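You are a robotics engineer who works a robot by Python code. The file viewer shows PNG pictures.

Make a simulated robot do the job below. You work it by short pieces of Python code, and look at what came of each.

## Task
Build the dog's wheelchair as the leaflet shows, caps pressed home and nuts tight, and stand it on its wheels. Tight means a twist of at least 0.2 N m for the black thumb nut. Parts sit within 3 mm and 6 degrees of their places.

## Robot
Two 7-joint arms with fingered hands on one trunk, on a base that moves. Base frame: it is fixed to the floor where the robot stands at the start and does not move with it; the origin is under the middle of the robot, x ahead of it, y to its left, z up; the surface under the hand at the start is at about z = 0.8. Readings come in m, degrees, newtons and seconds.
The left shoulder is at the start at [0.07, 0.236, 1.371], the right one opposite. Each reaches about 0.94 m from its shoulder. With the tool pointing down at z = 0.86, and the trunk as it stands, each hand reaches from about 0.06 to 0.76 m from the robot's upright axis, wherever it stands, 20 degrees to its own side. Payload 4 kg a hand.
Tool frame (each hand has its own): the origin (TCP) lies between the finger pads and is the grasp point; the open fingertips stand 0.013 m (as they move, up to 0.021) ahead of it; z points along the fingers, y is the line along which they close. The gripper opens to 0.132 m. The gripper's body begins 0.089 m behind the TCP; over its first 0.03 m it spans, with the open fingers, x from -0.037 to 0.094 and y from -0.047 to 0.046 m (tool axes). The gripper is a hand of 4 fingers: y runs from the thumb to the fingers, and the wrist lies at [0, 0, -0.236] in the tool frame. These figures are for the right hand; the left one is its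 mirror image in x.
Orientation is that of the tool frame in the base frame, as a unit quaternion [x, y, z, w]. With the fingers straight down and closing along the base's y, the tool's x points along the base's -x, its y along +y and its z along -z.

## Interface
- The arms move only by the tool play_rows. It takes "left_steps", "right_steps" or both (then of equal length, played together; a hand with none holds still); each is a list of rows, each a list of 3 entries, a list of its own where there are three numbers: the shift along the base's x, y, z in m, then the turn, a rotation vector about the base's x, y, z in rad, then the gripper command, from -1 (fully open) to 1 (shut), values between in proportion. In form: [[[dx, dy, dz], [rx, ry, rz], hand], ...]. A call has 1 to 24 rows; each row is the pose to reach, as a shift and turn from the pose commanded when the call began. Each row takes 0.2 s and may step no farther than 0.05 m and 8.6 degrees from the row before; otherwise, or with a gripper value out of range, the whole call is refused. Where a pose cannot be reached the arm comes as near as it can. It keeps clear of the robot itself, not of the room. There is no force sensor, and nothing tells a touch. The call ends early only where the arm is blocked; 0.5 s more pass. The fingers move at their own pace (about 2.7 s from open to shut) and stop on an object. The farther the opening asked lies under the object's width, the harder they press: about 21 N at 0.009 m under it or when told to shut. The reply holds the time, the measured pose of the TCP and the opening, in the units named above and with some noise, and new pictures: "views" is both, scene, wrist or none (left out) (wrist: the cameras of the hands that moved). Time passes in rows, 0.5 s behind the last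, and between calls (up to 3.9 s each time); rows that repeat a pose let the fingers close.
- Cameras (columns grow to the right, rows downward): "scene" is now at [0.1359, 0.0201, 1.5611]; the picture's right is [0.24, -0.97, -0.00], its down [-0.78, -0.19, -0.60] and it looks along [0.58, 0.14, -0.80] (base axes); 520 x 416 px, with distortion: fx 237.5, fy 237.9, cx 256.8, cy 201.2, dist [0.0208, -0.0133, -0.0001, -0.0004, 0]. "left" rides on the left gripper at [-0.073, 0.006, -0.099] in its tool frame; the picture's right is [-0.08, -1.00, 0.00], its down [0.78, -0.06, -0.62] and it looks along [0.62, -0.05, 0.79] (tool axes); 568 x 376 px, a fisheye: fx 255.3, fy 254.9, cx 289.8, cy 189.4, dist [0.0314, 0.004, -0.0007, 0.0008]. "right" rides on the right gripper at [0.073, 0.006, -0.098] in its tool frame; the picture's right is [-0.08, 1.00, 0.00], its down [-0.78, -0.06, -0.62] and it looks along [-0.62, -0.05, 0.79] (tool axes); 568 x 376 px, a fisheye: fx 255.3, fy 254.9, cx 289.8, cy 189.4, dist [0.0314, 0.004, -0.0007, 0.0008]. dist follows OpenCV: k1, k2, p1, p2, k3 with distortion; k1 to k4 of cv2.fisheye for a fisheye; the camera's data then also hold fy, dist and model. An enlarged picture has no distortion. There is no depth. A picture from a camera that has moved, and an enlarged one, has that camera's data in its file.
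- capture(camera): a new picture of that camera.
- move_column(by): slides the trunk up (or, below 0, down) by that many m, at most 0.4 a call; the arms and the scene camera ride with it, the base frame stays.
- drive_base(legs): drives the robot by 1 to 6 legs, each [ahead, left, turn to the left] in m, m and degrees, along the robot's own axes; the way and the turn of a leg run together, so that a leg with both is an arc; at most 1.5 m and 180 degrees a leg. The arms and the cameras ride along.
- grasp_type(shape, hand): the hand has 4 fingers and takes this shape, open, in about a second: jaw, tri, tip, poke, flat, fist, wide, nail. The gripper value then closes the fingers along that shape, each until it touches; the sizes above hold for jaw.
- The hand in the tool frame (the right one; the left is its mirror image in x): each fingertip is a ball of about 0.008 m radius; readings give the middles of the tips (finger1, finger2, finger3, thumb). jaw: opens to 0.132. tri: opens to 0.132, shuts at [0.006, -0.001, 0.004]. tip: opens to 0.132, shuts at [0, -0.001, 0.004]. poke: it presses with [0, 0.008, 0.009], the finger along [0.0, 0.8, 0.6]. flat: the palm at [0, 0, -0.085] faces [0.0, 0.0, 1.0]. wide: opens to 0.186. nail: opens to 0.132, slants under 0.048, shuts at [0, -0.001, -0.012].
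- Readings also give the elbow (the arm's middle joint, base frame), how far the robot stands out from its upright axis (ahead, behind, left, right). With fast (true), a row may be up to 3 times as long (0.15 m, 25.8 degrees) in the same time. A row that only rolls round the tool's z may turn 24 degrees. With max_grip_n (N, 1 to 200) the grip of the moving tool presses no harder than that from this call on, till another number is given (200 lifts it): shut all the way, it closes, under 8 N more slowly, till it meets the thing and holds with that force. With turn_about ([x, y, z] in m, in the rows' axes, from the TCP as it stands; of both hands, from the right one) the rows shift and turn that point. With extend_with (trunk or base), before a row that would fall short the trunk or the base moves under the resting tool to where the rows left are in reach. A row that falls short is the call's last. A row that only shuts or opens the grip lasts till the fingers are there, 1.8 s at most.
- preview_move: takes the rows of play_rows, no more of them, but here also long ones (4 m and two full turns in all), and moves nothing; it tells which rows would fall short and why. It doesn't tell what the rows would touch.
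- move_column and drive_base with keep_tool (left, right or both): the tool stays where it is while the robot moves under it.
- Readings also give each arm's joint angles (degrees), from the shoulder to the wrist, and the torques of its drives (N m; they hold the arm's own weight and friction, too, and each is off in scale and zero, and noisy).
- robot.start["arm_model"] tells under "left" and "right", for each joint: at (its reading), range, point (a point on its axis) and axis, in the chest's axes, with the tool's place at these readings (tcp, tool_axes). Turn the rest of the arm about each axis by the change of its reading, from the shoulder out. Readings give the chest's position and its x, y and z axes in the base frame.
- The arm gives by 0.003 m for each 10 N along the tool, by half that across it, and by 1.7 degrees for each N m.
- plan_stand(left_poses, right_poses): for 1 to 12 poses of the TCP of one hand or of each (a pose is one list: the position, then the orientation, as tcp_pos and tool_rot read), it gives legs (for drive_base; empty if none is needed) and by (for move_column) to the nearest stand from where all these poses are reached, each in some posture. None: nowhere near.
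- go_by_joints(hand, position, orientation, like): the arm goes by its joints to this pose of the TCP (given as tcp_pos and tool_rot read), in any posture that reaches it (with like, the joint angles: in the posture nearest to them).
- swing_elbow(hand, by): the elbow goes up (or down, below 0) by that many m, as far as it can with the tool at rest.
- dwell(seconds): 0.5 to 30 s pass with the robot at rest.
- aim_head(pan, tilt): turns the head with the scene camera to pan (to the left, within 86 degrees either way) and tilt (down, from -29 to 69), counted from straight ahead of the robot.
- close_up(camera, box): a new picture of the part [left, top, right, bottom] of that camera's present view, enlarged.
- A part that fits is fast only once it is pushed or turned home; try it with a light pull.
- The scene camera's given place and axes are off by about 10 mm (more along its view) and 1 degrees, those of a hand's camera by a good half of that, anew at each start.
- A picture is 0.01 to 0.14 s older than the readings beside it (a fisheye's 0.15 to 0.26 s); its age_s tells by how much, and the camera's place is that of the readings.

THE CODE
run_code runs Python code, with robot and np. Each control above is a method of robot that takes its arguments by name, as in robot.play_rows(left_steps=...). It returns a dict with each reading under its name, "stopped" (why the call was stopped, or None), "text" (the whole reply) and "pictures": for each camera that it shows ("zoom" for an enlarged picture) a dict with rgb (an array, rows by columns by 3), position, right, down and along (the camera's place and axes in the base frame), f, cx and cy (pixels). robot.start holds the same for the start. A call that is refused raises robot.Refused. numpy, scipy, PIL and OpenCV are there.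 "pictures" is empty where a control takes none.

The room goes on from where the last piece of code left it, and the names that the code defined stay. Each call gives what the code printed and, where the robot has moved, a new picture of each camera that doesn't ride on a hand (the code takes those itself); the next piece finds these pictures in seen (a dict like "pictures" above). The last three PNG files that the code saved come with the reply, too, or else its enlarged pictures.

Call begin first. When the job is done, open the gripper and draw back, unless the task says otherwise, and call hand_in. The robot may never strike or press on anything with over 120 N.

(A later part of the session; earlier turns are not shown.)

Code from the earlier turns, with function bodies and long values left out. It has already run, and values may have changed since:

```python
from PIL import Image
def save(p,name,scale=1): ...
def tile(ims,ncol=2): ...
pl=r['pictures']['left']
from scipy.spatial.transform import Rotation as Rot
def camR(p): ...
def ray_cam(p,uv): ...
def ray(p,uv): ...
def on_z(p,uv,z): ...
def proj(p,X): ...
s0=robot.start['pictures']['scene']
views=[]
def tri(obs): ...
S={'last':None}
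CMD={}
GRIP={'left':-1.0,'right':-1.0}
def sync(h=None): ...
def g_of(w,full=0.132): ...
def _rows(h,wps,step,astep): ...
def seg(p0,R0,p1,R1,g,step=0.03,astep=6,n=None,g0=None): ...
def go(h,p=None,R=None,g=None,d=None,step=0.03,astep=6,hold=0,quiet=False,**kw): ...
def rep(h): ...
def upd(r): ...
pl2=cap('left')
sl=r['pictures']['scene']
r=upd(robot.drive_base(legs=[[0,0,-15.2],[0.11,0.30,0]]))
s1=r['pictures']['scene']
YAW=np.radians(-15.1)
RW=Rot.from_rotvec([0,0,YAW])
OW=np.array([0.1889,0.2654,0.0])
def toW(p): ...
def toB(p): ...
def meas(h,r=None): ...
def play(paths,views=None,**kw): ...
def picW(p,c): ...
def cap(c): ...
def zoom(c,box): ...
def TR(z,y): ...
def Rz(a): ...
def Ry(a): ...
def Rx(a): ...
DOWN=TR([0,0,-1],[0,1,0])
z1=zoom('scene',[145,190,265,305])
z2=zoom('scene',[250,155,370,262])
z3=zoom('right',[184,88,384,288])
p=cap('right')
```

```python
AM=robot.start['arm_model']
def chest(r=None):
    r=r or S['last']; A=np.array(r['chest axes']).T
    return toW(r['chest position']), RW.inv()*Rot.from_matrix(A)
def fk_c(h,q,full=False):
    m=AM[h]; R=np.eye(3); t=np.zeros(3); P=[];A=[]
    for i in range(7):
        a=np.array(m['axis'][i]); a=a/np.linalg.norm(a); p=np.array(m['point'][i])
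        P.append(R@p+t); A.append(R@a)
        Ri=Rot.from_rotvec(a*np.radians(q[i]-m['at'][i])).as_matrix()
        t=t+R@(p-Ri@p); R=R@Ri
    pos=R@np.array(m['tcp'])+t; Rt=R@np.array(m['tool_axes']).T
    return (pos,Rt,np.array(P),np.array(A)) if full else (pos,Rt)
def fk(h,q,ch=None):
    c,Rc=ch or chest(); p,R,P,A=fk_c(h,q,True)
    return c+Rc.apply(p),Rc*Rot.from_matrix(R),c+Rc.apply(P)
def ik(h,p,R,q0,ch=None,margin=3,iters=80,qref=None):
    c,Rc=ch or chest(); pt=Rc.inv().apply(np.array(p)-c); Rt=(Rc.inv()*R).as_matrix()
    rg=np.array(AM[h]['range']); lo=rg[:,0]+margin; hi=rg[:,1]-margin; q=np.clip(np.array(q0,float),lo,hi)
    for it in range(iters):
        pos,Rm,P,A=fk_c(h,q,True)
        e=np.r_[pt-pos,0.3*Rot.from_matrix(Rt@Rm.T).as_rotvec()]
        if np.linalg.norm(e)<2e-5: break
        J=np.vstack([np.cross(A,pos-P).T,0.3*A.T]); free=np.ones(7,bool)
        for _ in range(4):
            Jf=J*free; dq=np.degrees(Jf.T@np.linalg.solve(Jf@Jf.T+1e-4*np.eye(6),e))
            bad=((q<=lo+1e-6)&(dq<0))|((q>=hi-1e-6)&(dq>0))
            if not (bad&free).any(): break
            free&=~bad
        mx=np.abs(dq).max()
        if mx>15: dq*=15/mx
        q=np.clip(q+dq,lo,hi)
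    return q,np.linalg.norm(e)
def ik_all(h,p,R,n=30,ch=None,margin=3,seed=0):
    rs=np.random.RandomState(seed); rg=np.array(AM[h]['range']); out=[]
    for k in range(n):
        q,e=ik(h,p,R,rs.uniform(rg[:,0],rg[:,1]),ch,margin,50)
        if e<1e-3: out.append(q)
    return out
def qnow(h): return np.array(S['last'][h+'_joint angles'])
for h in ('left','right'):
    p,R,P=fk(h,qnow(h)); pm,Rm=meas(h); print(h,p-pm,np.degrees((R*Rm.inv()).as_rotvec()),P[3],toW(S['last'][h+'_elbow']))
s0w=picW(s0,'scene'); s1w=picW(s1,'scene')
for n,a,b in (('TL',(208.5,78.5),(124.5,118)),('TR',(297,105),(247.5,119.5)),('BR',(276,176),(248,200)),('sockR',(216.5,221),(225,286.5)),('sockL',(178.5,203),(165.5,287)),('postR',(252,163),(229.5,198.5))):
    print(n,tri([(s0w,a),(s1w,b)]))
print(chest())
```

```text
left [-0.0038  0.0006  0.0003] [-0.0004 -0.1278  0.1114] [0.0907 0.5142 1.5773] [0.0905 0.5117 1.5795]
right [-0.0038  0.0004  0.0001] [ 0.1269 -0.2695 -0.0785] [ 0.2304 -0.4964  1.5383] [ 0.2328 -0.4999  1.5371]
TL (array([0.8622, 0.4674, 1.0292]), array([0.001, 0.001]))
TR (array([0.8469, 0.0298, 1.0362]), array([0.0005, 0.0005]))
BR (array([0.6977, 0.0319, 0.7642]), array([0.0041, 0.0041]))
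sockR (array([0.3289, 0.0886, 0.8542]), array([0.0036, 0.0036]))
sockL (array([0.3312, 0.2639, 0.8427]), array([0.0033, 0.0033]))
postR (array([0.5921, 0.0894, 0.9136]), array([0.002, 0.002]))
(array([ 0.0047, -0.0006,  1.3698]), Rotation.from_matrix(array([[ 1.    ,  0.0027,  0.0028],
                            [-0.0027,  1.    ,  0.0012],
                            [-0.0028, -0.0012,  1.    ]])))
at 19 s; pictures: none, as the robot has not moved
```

```python
MOUNT={}
for h in ('left','right'):
    p=cap(h); pt,Rt=meas(h)
    MOUNT[h]=(Rt.inv().apply(p['position']-pt),Rt.inv()*Rot.from_matrix(camR(p)))
    print(h,MOUNT[h][0],MOUNT[h][1].as_matrix().T)
def look_pose(h,cpos,target,roll=0,pitch=0,yaw=0):
    cpos=np.array(cpos,float); a=np.array(target,float)-cpos; a/=np.linalg.norm(a)
    # nominal: picture's 'down' points up/forward (camera on the robot's side of the hand)
    dn=np.array([0.7,0,0.7]); dn=dn-a*(dn@a); dn/=np.linalg.norm(dn)
    Rc=Rot.from_matrix(np.c_[np.cross(dn,a),dn,a])*Rot.from_euler('ZXY',[roll,pitch,yaw],degrees=True)
    Rt=Rc*MOUNT[h][1].inv(); return cpos-Rt.apply(MOUNT[h][0]),Rt
def preview(h,poses):
    p0,R0=CMD[h]
    rows=[[[float(x) for x in RW.apply(p-p0)],[float(x) for x in RW.apply((R*R0.inv()).as_rotvec())],float(GRIP[h])] for p,R in poses]
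    return robot.preview_move(**{h+'_steps':rows})
LC=np.array([0.78,0.25,0.91])
specR=[((0.40,-0.05,1.22),0,0,0),((0.42,0.10,1.22),0,10,0),((0.42,0.10,1.22),40,0,0),((0.45,0.18,1.20),70,0,0),((0.45,0.15,1.25),-40,0,0),((0.40,0.05,1.15),-70,0,0),((0.35,0.1,1.12),-20,15,0),((0.52,0.12,1.25),0,15,0),((0.50,-0.05,1.2),20,0,10)]
posesR=[look_pose('right',c,LC,a,b,d) for c,a,b,d in specR]
q=qnow('right')
for p,R in posesR:
    q,e=ik('right',p,R,q); print(p,R.apply([0,0,1]),np.round(q),round(e,4))
print(preview('right',posesR))
```

```text
left [-0.0718  0.0079 -0.0987] [[-0.0783 -0.9969  0.0001]
 [ 0.7855 -0.0618 -0.6158]
 [ 0.6139 -0.0481  0.7879]]
right [ 0.0741  0.006  -0.0989] [[-0.0792  0.9969 -0.0011]
 [-0.7849 -0.0631 -0.6164]
 [-0.6145 -0.048   0.7874]]
[0.4802 0.0145 1.1513] [ 0.1186  0.4378 -0.8912] [ 118.   29. -114.  118.  -43.   10.   68.] 0.0
[0.492  0.1369 1.1264] [-0.0058  0.2161 -0.9763] [ 116.   -3. -112.   88.  -53.   26.   80.] 0.0
[0.5078 0.1387 1.1418] [ 0.1737  0.6241 -0.7618] [ 103.   20. -104.  108.  -38.   -1.  104.] 0.0
[0.5408 0.2017 1.1188] [ 0.3795  0.6976 -0.6077] [  90.   15. -101.  104.  -29.  -22.  122.] 0.0
[0.5333 0.1738 1.1617] [ 0.2565 -0.2273 -0.9394] [ 116.  -20. -106.   70.  -81.   15.   45.] 0.0461
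[0.4959 0.0982 1.0884] [ 0.6602 -0.1896 -0.7267] [ 114.  -20. -115.  101.  -81.  -14.   52.] 0.0224
[0.4396 0.1274 1.0392] [ 0.2281 -0.0074 -0.9736] [ 101.  -12. -105.   94.  -76.   -3.   79.] 0.0
[0.562  0.1531 1.1384] [-0.2793  0.144  -0.9493] [ 117.  -20. -144.   55.  -18.   70.   91.] 0.0093
[0.5626 0.0395 1.1419] [-0.0916  0.73   -0.6773] [ 116.   23. -138.   94.    0.   36.   74.] 0.0
{'stopped': None, 'text': "right hand would fall short: row 5, 6, 7, 8 (row 5: the arm would meet the robot's body; short by 0.014 m and 30.0 degrees; another posture of the arm reaches the last pose; with extend_with the robot looks for a place from which the rows are in reach)\nright fingertips at the last pose, as now bent (base frame): [[0.707, 0.21, 1.187], [0.729, 0.211, 1.191], [0.752, 0.211, 1.196], [0.751, 0.108, 1.086]]", 'right hand would fall short': "row 5, 6, 7, 8 (row 5: the arm would meet the robot's body; short by 0.014 m and 30.0 degrees; another posture of the arm reaches the last pose; with extend_with the robot looks for a place from which the rows are in reach)", 'right fingertips at the last pose, as now bent (base frame)': [[0.707, 0.21, 1.187], [0.729, 0.211, 1.191], [0.752, 0.211, 1.196], [0.751, 0.108, 1.086]], 'pictures': {}}
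at 19 s; pictures: scene
```

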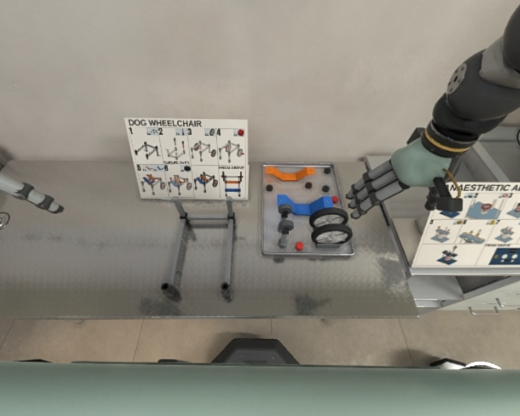

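```python
def nomcam(h):
    pt,Rt=meas(h); Rc=(Rt*MOUNT[h][1]).as_matrix()
    return dict(position=pt+Rt.apply(MOUNT[h][0]),right=Rc[:,0],down=Rc[:,1],along=Rc[:,2],f=255.3,fy=254.9,cx=289.8,cy=189.4,dist=np.array([0.0314,0.004,-0.0007,0.0008]),model='fisheye')
def zoom_pts(c,X,pad=5,minsz=60,base=None):
    base=base or (nomcam(c) if c!='scene' else cap('scene'))
    uv=proj(base,X); W,H=(520,416) if c=='scene' else (568,376)
    lo=uv.min(0)-pad; hi=uv.max(0)+pad; ce=(lo+hi)/2; sz=np.maximum(hi-lo,minsz)
    lo=np.clip(ce-sz/2,0,[W-1,H-1]); hi=np.clip(ce+sz/2,0,[W-1,H-1])
    if (hi-lo).min()<15: return None
    return zoom(c,[lo[0],lo[1],hi[0],hi[1]])
def settle(t=0.5): return upd(robot.dwell(seconds=t))
LEAF=np.array([[0.86,0.467,1.03],[0.85,0.03,1.035],[0.70,0.03,0.78],[0.705,0.467,0.78]])
TRAYP=np.array([[0.62,-0.05,0.8],[0.87,-0.05,0.85],[0.87,-0.34,0.8],[0.62,-0.34,0.8]])
CAL={'left':[],'right':[],'scene':[]}; TRAYV=[]
def calshot(h):
    settle(0.5); rep(h)
    z=zoom_pts(h,LEAF)
    if z is not None: CAL[h].append(z)
    if h=='right':
        z=zoom_pts(h,TRAYP)
        if z is not None: TRAYV.append(z)
specR=[((0.40,-0.05,1.22),0,0,0),((0.42,0.08,1.22),0,10,0),((0.42,0.10,1.22),40,0,0),((0.45,0.16,1.20),70,0,0),((0.50,-0.05,1.2),20,0,10),((0.42,-0.10,1.2),-35,0,10),((0.42,-0.12,1.18),-70,0,10),((0.38,-0.05,1.15),-20,15,15),((0.45,-0.05,1.15),20,-20,15)]
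posesR=[look_pose('right',c,LC,a,b,d) for c,a,b,d in specR]
pv=preview('right',posesR); print(pv['text'])
for p,R in posesR: print(p,R.apply([0,0,1]))
if 'would fall short: row' not in pv['text']:
    for p,R in posesR:
        r=go('right',p,R,quiet=True,step=0.04,astep=8)
        if r['stopped']: break
        calshot('right')
    Image.fromarray(tile([z['rgb'] for z in CAL['right']],3)).save('a.png')
    Image.fromarray(tile([z['rgb'] for z in TRAYV],3)).save('b.png')
```

```text
every row is in reach
right fingertips at the last pose, as now bent (base frame): [[0.684, 0.208, 1.173], [0.702, 0.203, 1.186], [0.72, 0.198, 1.199], [0.745, 0.1, 1.088]]
[0.4802 0.0145 1.1513] [ 0.1186  0.4378 -0.8912]
[0.4909 0.1213 1.1274] [-0.0128  0.2418 -0.9702]
[0.5078 0.1387 1.1418] [ 0.1737  0.6241 -0.7618]
[0.54   0.1871 1.1195] [ 0.3569  0.7277 -0.5857]
[0.5626 0.0395 1.1419] [-0.0916  0.73   -0.6773]
[ 0.4795 -0.013   1.1352] [ 0.2029  0.3055 -0.9303]
[ 0.4797 -0.0373  1.1099] [ 0.5024  0.1064 -0.8581]
[0.4314 0.0323 1.0732] [-0.0191  0.3359 -0.9417]
[0.5464 0.0269 1.1398] [ 0.3316  0.806  -0.4903]
right t 22.2 pos [0.4777 0.0132 1.1499] err mm [-2.6 -1.3 -1.4] rot err [ 0.   0.2 -0.4] w 0.1317 q [118.1, 30.1, -113.2, 119.3, -44.1, 9.5, 68.7]
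right t 23.9 pos [0.4892 0.1202 1.1276] err mm [-1.7 -1.1  0.2] rot err [ 0.   0.1 -0.1] w 0.1317 q [114.9, 2.0, -110.8, 92.8, -53.5, 23.7, 78.3]
right t 26.1 pos [0.506  0.138  1.1421] err mm [-1.7 -0.7  0.3] rot err [ 0.3  0.1 -0.2] w 0.1317 q [102.3, 20.8, -102.9, 108.9, -38.9, -2.3, 104.1]
right t 28.4 pos [0.5372 0.1862 1.1192] err mm [-2.8 -0.9 -0.3] rot err [ 0.   0.1 -0.2] w 0.1317 q [89.3, 19.2, -100.5, 106.7, -27.0, -21.0, 118.4]
right t 31.0 pos [0.5612 0.0381 1.1423] err mm [-1.4 -1.4  0.4] rot err [ 0.1  0.1 -0.2] w 0.1317 q [103.9, 31.2, -113.6, 94.0, -27.1, 32.7, 58.8]
right t 34.0 pos [ 0.4766 -0.0148  1.1342] err mm [-2.9 -1.8 -1. ] rot err [ 0.1 -0.1  0. ] w 0.1317 q [127.2, 23.9, -124.0, 123.0, -40.5, 5.3, 37.9]
right t 36.0 pos [ 0.4765 -0.0367  1.1097] err mm [-3.1  0.6 -0.2] rot err [0.3 0.4 0.1] w 0.1317 q [131.1, 9.1, -128.0, 131.9, -48.6, -16.9, 30.6]
right t 39.0 pos [0.4291 0.0302 1.0736] err mm [-2.3 -2.1  0.4] rot err [-0.1 -0.1  0.1] w 0.1317 q [116.4, 18.0, -122.0, 117.7, -38.4, 10.3, 50.6]
right t 41.3 pos [0.545  0.0239 1.141 ] err mm [-1.4 -3.   1.2] rot err [ 0.3 -0.  -0.1] w 0.1317 q [100.3, 45.6, -119.3, 118.4, -6.1, -4.0, 46.9]
at 41 s; pictures: scene, a.png, b.png
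```

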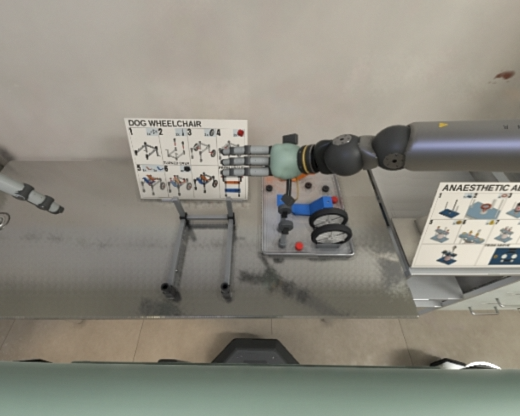

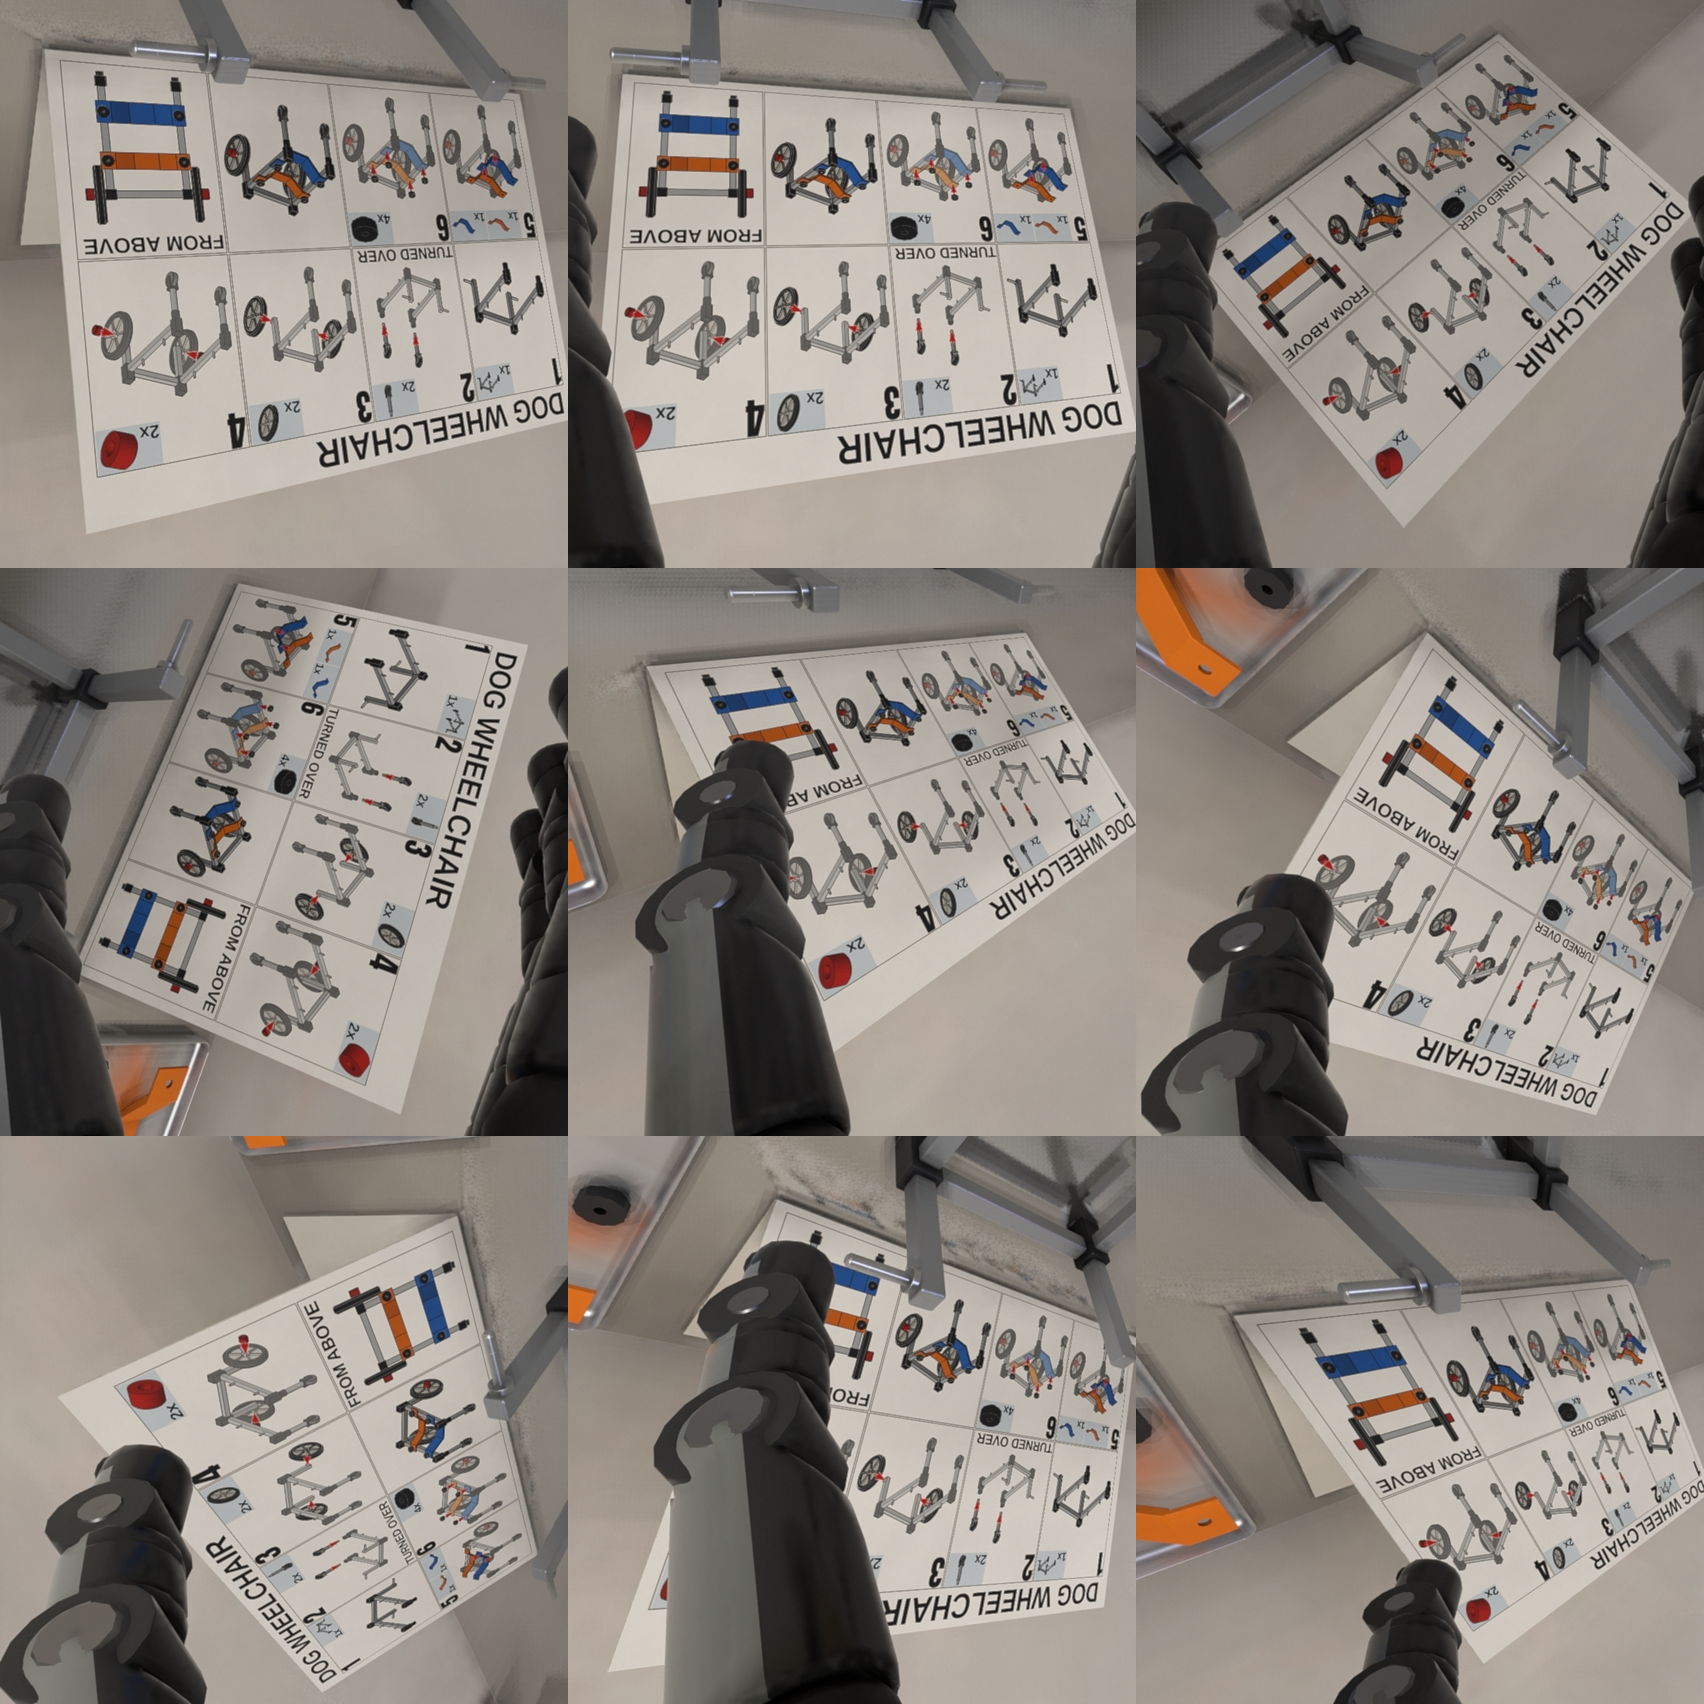

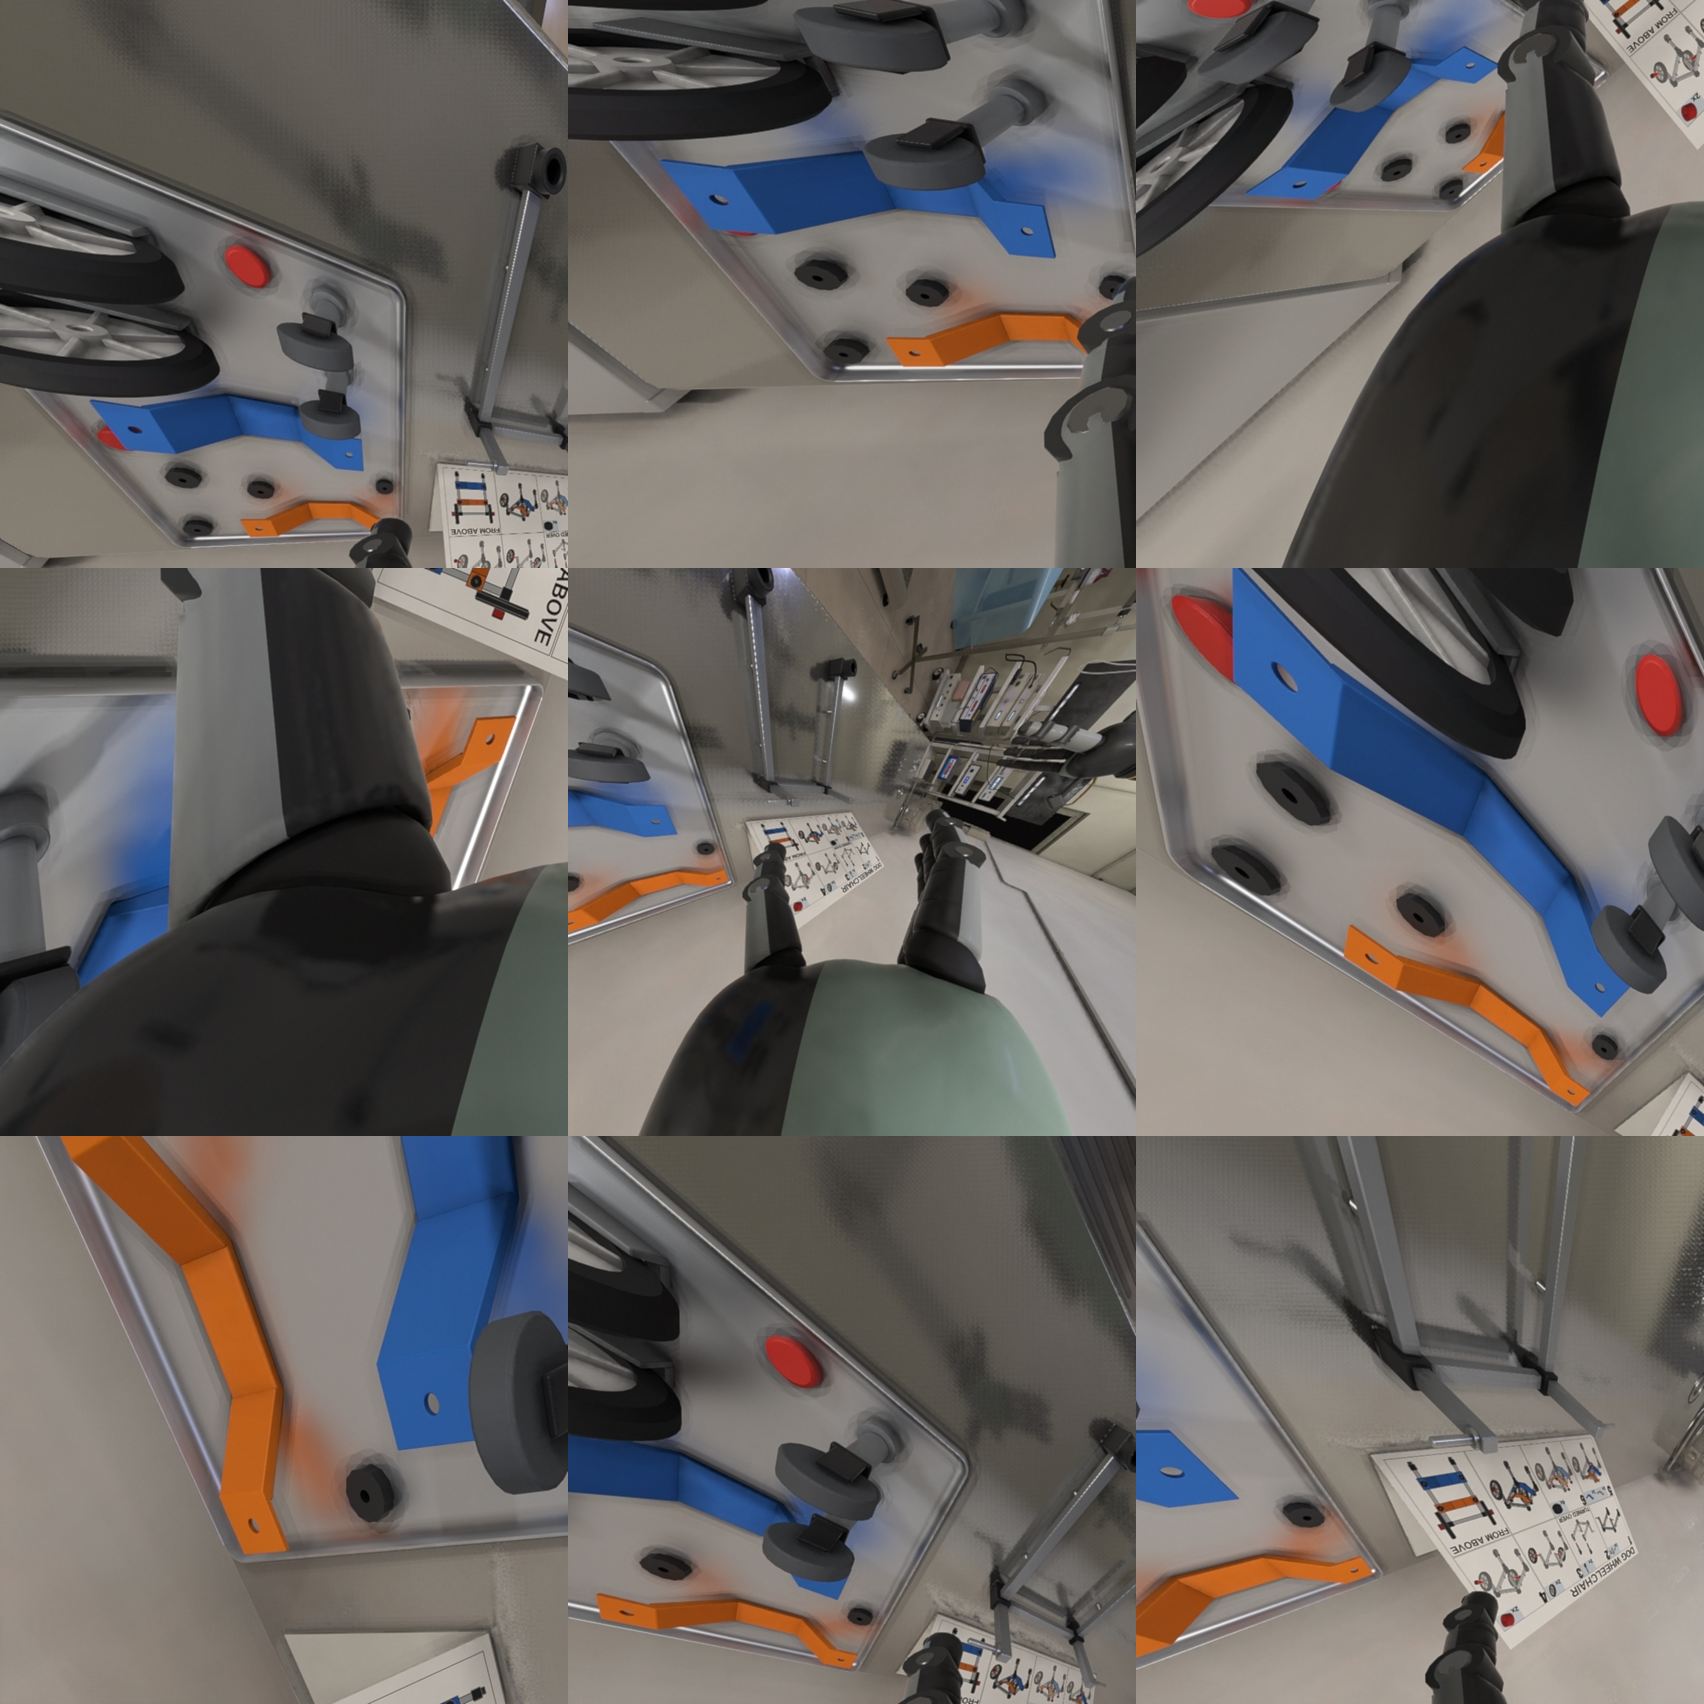

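```python
DOWNL=TR([0,0,-1],[0,-1,0])
go('right',[0.42,-0.28,1.17],DOWN,step=0.04,astep=8)
p0,R0=CMD['left']
P=[(p0,Rz(20*k)*R0,-1) for k in range(1,10)]
r=play({'left':P}); rep('left')
specL=[((0.40,0.45,1.22),0,0,0),((0.42,0.30,1.22),0,10,0),((0.42,0.25,1.22),-40,0,0),((0.45,0.22,1.20),-70,0,0),((0.50,0.42,1.22),-20,5,0),((0.42,0.42,1.2),40,0,0),((0.42,0.35,1.18),75,0,0),((0.38,0.3,1.16),20,15,0),((0.45,0.3,1.15),-10,-20,0),((0.48,0.15,1.22),0,0,0)]
posesL=[look_pose('left',c,LC,a,b,d) for c,a,b,d in specL]
pv=preview('left',posesL); print(pv['text'])
for p,R in posesL: print(p,R.apply([0,0,1]))
if 'would fall short: row' not in pv['text']:
    for p,R in posesL:
        r=go('left',p,R,quiet=True,step=0.04,astep=8)
        if r['stopped']: break
        calshot('left')
    Image.fromarray(tile([z['rgb'] for z in CAL['left']],4)).resize((1400,1050)).save('a.png')
```

```text
right t 44.1 pos [ 0.4174 -0.2795  1.1707] err mm [-2.6  0.5  0.7] rot err [ 0.  -0.3 -0.1] w 0.1317 q [138.8, 53.7, -127.6, 128.7, -76.0, 23.1, 68.6]
left t 47.0 pos [0.3718 0.4401 1.2078] err mm [-1.2  0.9  1.5] rot err [-0.4  0.2 -0. ] w 0.1317 q [3.7, 126.1, -0.7, 124.6, -70.1, 31.0, 38.7]
left hand would fall short: row 10 (row 10: joint 1, 2 at its end (1 is at the shoulder); short by 0.019 m and 6.0 degrees; another posture of the arm reaches the last pose; with extend_with the robot looks for a place from which the rows are in reach)
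left fingertips at the last pose, as now bent (base frame): [[0.739, 0.227, 1.114], [0.762, 0.222, 1.116], [0.784, 0.218, 1.119], [0.788, 0.368, 1.142]]
[0.4858 0.4058 1.1448] [ 0.1694 -0.3193 -0.9324]
[0.494  0.2896 1.1231] [ 0.0187 -0.0757 -0.997 ]
[0.5097 0.2493 1.1368] [ 0.2892 -0.3958 -0.8716]
[0.5395 0.2255 1.1167] [ 0.4792 -0.5227 -0.7051]
[0.564  0.3719 1.1275] [-0.0808 -0.4802 -0.8734]
[0.5095 0.3818 1.1258] [ 0.3726  0.083  -0.9243]
[0.5169 0.3278 1.1087] [ 0.611   0.4047 -0.6803]
[0.4626 0.3011 1.0697] [ 0.1289  0.1901 -0.9733]
[0.566  0.2954 1.1114] [ 0.5791 -0.1747 -0.7964]
[0.5597 0.1798 1.1321] [ 0.0916  0.1758 -0.9802]
at 47 s; pictures: scene
```

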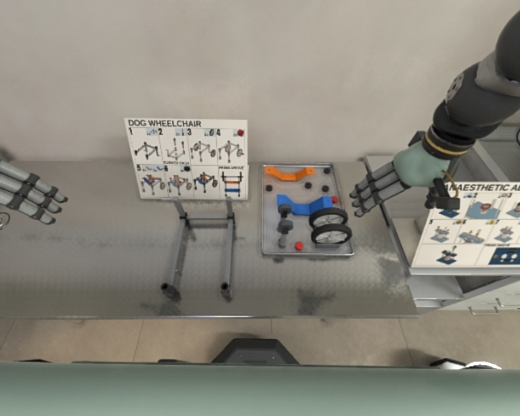

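```python
def marg(h,q):
    rg=np.array(AM[h]['range']); return np.minimum(q-rg[:,0],rg[:,1]-q).min()
for h,p,R in (('left',posesL[0][0],posesL[0][1]),('left',[0.5,0.2,0.95],DOWNL),('right',[0.5,-0.15,0.95],DOWN)):
    sol=ik_all(h,p,R,40); sol.sort(key=lambda q:-marg(h,q)); print(h)
    for q in sol[:10]: print(np.round(q),round(marg(h,q)),fk(h,q)[2][3])
```

```text
left
[-23. 110.  19. 108. -60.  27.  15.] 24 [0.1473 0.5573 1.4764]
[136.   6. 130. 108.  58.  28.  61.] 17 [0.3219 0.2925 1.6057]
[-31. 105.  32. 107. -68.  24.  12.] 16 [0.1487 0.5644 1.4497]
[140.   9. 134. 109.  52.  30.  58.] 13 [0.3062 0.3081 1.6174]
[128.   0. 121. 106.  73.  22.  65.] 11 [0.3541 0.2627 1.572 ]
[127.   0. 121. 106.  73.  22.  65.] 11 [0.3556 0.2615 1.5701]
[ 138.   78. -133.  106.  -73.   22.   11.] 11 [0.1511 0.5682 1.4279]
[-18. 138. -14. 111. -15.  36.  32.] 9 [0.1773 0.4729 1.6018]
[ 124.   80. -117.  105.  -77.   20.   10.] 7 [0.1539 0.5699 1.4108]
[-62. 100.  71. 105. -79.  19.   9.] 4 [0.1551 0.5703 1.4043]
left
[  95.   36. -118.  102.  -65.   -1.   65.] 19 [0.3664 0.417  1.3848]
[  93.   37. -115.  102.  -67.   -2.   64.] 17 [0.3643 0.4207 1.375 ]
[ 104.   32. -131.  104.  -55.    4.   69.] 16 [0.3742 0.3959 1.4249]
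[ 80.  40. -96. 100. -79. -10.  59.] 5 [0.3518 0.4323 1.3193]
[ 80.  40. -95. 100. -80. -10.  59.] 4 [0.3515 0.4324 1.3178]
[ 78.  40. -93. 100. -81. -10.  59.] 3 [0.3503 0.4326 1.3131]
[ 78.  40. -93. 100. -81. -10.  59.] 3 [0.3503 0.4326 1.3128]
right
[  94.   29. -116.  100.  -66.   -1.   70.] 18 [ 0.3864 -0.3808  1.38  ]
[ 103.   24. -129.  102.  -54.    5.   75.] 18 [ 0.3919 -0.3572  1.4242]
[  93.   29. -114.  100.  -67.   -1.   70.] 17 [ 0.3855 -0.3829  1.3744]
[  84.   32. -101.   98.  -76.   -7.   66.] 8 [ 0.3779 -0.3937  1.3337]
[ 81.  32. -97.  98. -80.  -9.  65.] 4 [ 0.3747 -0.3957  1.3187]
[ 80.  32. -96.  98. -80.  -9.  65.] 4 [ 0.3744 -0.3958  1.3174]
[ 80.  32. -95.  97. -81. -10.  65.] 3 [ 0.3736 -0.3961  1.3138]
[ 79.  32. -95.  97. -81. -10.  65.] 3 [ 0.3733 -0.3962  1.3123]
at 47 s; pictures: none, as the robot has not moved
```

```python
def gbj(h,p,R,like=None):
    a=dict(hand=h,position=[float(x) for x in toB(p)],orientation=[float(x) for x in (RW*R).as_quat()])
    if like is not None: a['like']=[float(x) for x in like]
    r=upd(robot.go_by_joints(**a)); 
    if r['stopped']: print('STOPPED',r['stopped']); sync(h)
    else: CMD[h]=(np.array(p,float),R)
    rep(h); return r
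q,e=ik('left',[0.48,0.33,1.17],DOWNL,[120,50,-125,125,-70,20,60]); print(q,e)
gbj('left',[0.48,0.33,1.17],DOWNL,q)
pv=preview('left',posesL); print(pv['text'])
if 'would fall short: row' not in pv['text']:
    for p,R in posesL:
        r=go('left',p,R,quiet=True,step=0.04,astep=8)
        if r['stopped']: break
        calshot('left')
    Image.fromarray(tile([z['rgb'] for z in CAL['left']],4)).resize((1400,1050)).save('a.png')
```

```text
[ 132.7316   53.8831 -127.2899  111.3637  -80.5082   21.6921   51.4253] 2.555708006633601e-06
left t 52.4 pos [0.48   0.3305 1.1696] err mm [-0.   0.5 -0.4] rot err [-0.2  0.3  0.2] w 0.1318 q [132.8, 54.7, -126.4, 112.0, -81.5, 21.9, 51.5]
every row is in reach
left fingertips at the last pose, as now bent (base frame): [[0.741, 0.227, 1.112], [0.764, 0.222, 1.115], [0.786, 0.218, 1.117], [0.79, 0.368, 1.141]]
left t 54.3 pos [0.4848 0.4058 1.1449] err mm [-1.  -0.   0.1] rot err [-0.2  0.1  0.3] w 0.1318 q [134.6, 79.4, -128.3, 106.4, -75.5, 21.2, 10.5]
left t 56.0 pos [0.4947 0.2876 1.1227] err mm [ 0.6 -2.  -0.4] rot err [ 0.   0.1 -0.2] w 0.1318 q [125.5, 52.9, -126.0, 112.6, -71.7, 17.9, 47.7]
left t 58.0 pos [0.5102 0.2497 1.1355] err mm [ 0.4  0.5 -1.3] rot err [ 0.   0.1 -0.1] w 0.1318 q [122.5, 71.5, -120.6, 122.5, -55.3, 9.9, 78.7]
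left t 59.8 pos [0.5396 0.2243 1.1179] err mm [ 0.1 -1.2  1.2] rot err [-0.   0.3  0. ] w 0.1318 q [111.1, 77.5, -120.2, 124.5, -34.6, 0.1, 96.9]
left t 62.3 pos [0.5647 0.3711 1.1275] err mm [ 0.7 -0.7  0. ] rot err [-0.   0.1  0.1] w 0.1318 q [117.7, 52.0, -132.0, 73.2, -69.7, 50.2, 16.2]
left t 64.7 pos [0.5103 0.3814 1.1257] err mm [ 0.8 -0.4 -0.1] rot err [ 0.2  0.2 -0.1] w 0.1318 q [133.3, 69.7, -131.2, 124.0, -72.3, -8.6, 4.7]
left t 66.8 pos [0.5167 0.3272 1.1092] err mm [-0.2 -0.6  0.5] rot err [-0.2  0.1 -0. ] w 0.1318 q [123.7, 34.3, -139.6, 135.7, -81.1, -37.4, 32.6]
left t 69.2 pos [0.4631 0.2986 1.0709] err mm [ 0.5 -2.4  1.2] rot err [0.2 0.2 0. ] w 0.1318 q [123.7, 45.5, -132.7, 125.1, -71.6, -1.1, 52.4]
left t 71.2 pos [0.5677 0.2943 1.1103] err mm [ 1.7 -1.1 -1.1] rot err [-0.1 -0.  -0. ] w 0.1318 q [115.8, 72.9, -121.1, 124.5, -48.5, -17.2, 46.4]
left t 73.2 pos [0.5597 0.1766 1.1331] err mm [ 0.1 -3.2  1. ] rot err [-0.2  0.  -0.1] w 0.1318 q [120.8, 23.1, -122.0, 99.9, -75.0, 16.4, 75.3]
at 73 s; pictures: scene, a.png
```

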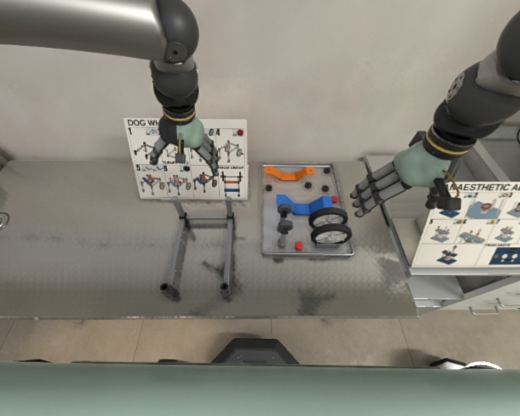

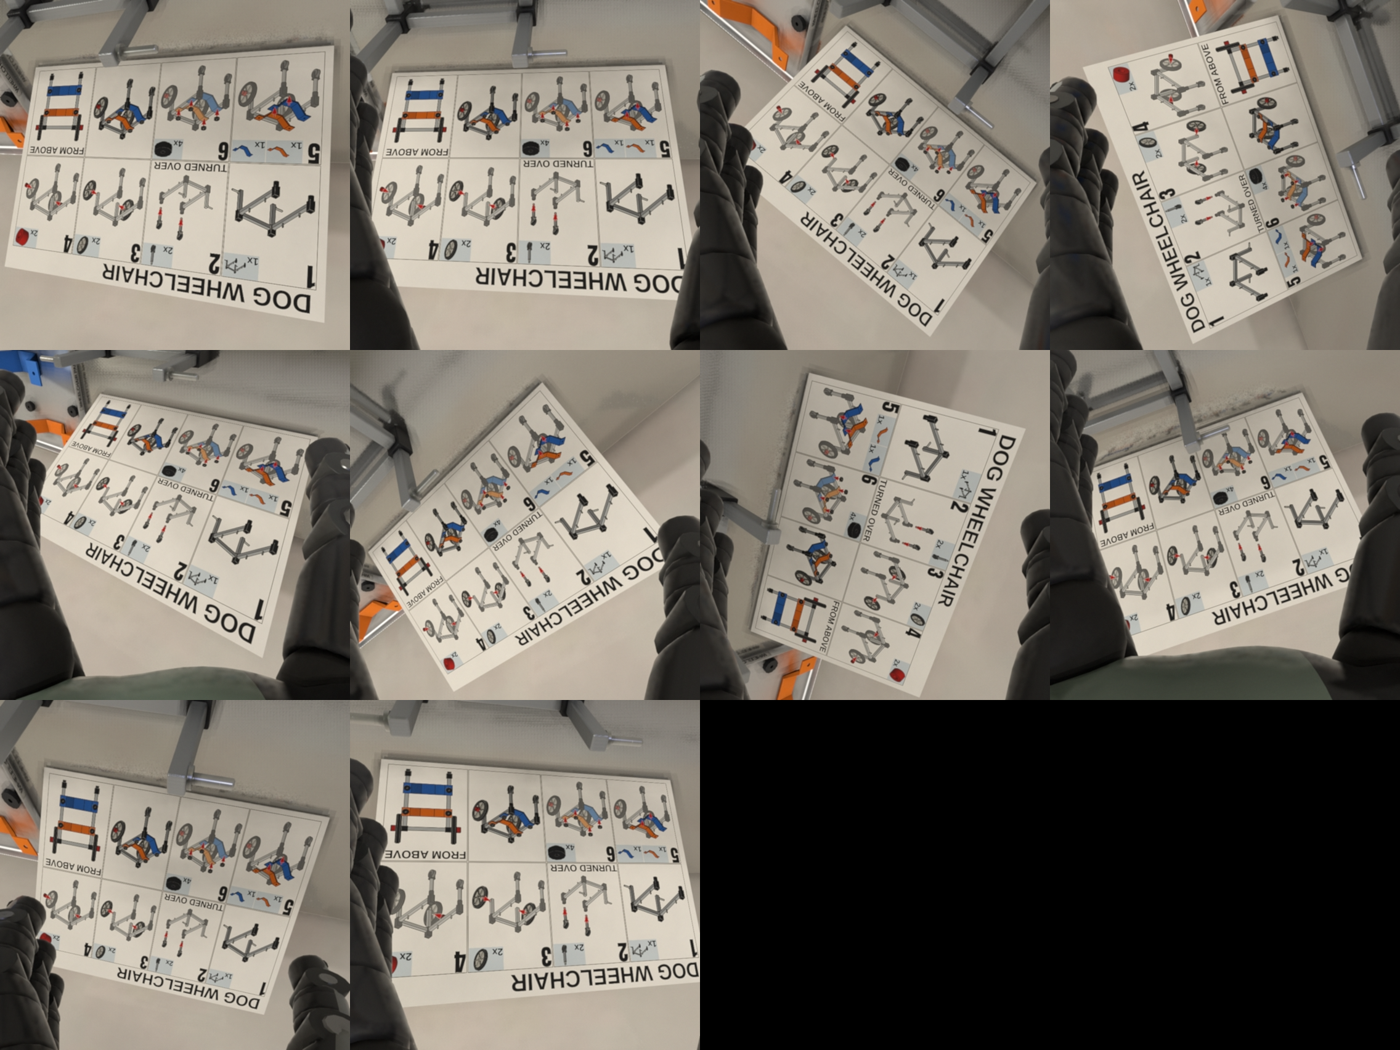

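```python
p,R=look_pose('left',(0.50,0.25,1.17),LC); print(p)
go('left',p,R); settle()
def leafpt(a,b): # a: 0 left..1 right, b: 0 top..1 bottom
    return (LEAF[0]*(1-a)+LEAF[1]*a)*(1-b)+(LEAF[3]*(1-a)+LEAF[2]*a)*b
pan=[]
for j in range(2):
    for i in range(4):
        b0,b1=((0.1,0.56),(0.54,1.0))[j]
        z=zoom_pts('left',[leafpt(i/4,b0),leafpt((i+1)/4,b0),leafpt(i/4,b1),leafpt((i+1)/4,b1)],pad=0)
        pan.append(z['rgb'][::-1,::-1])
Image.fromarray(tile(pan[:4],2)).save('a.png'); Image.fromarray(tile(pan[4:],2)).save('b.png')
go('left',[0.40,0.5,1.15],DOWNL,step=0.04,astep=8)
for pn,tl in ((0,55),(20,40),(40,50),(-15,30),(15,65),(0,50)):
    upd(robot.aim_head(pan=pn,tilt=tl)); settle()
    CAL['scene'].append(zoom_pts('scene',LEAF))
Image.fromarray(tile([z['rgb'] for z in CAL['scene']],3)).save('c.png')
```

```text
[0.5869 0.2523 1.0839]
left t 74.4 pos [0.5879 0.253  1.0837] err mm [ 0.9  0.7 -0.2] rot err [0.  0.1 0.1] w 0.1318 q [117.0, 39.2, -126.4, 100.2, -63.3, 9.1, 54.5]
left t 76.7 pos [0.4372 0.4561 1.1383] err mm [ 37.2 -43.9 -11.7] rot err [ 0.1 -1.7 -1.1] w 0.1318 q [147.8, 72.8, -144.5, 111.7, -84.9, 13.2, 31.2]
at 87 s; pictures: scene, a.png, b.png, c.png
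```

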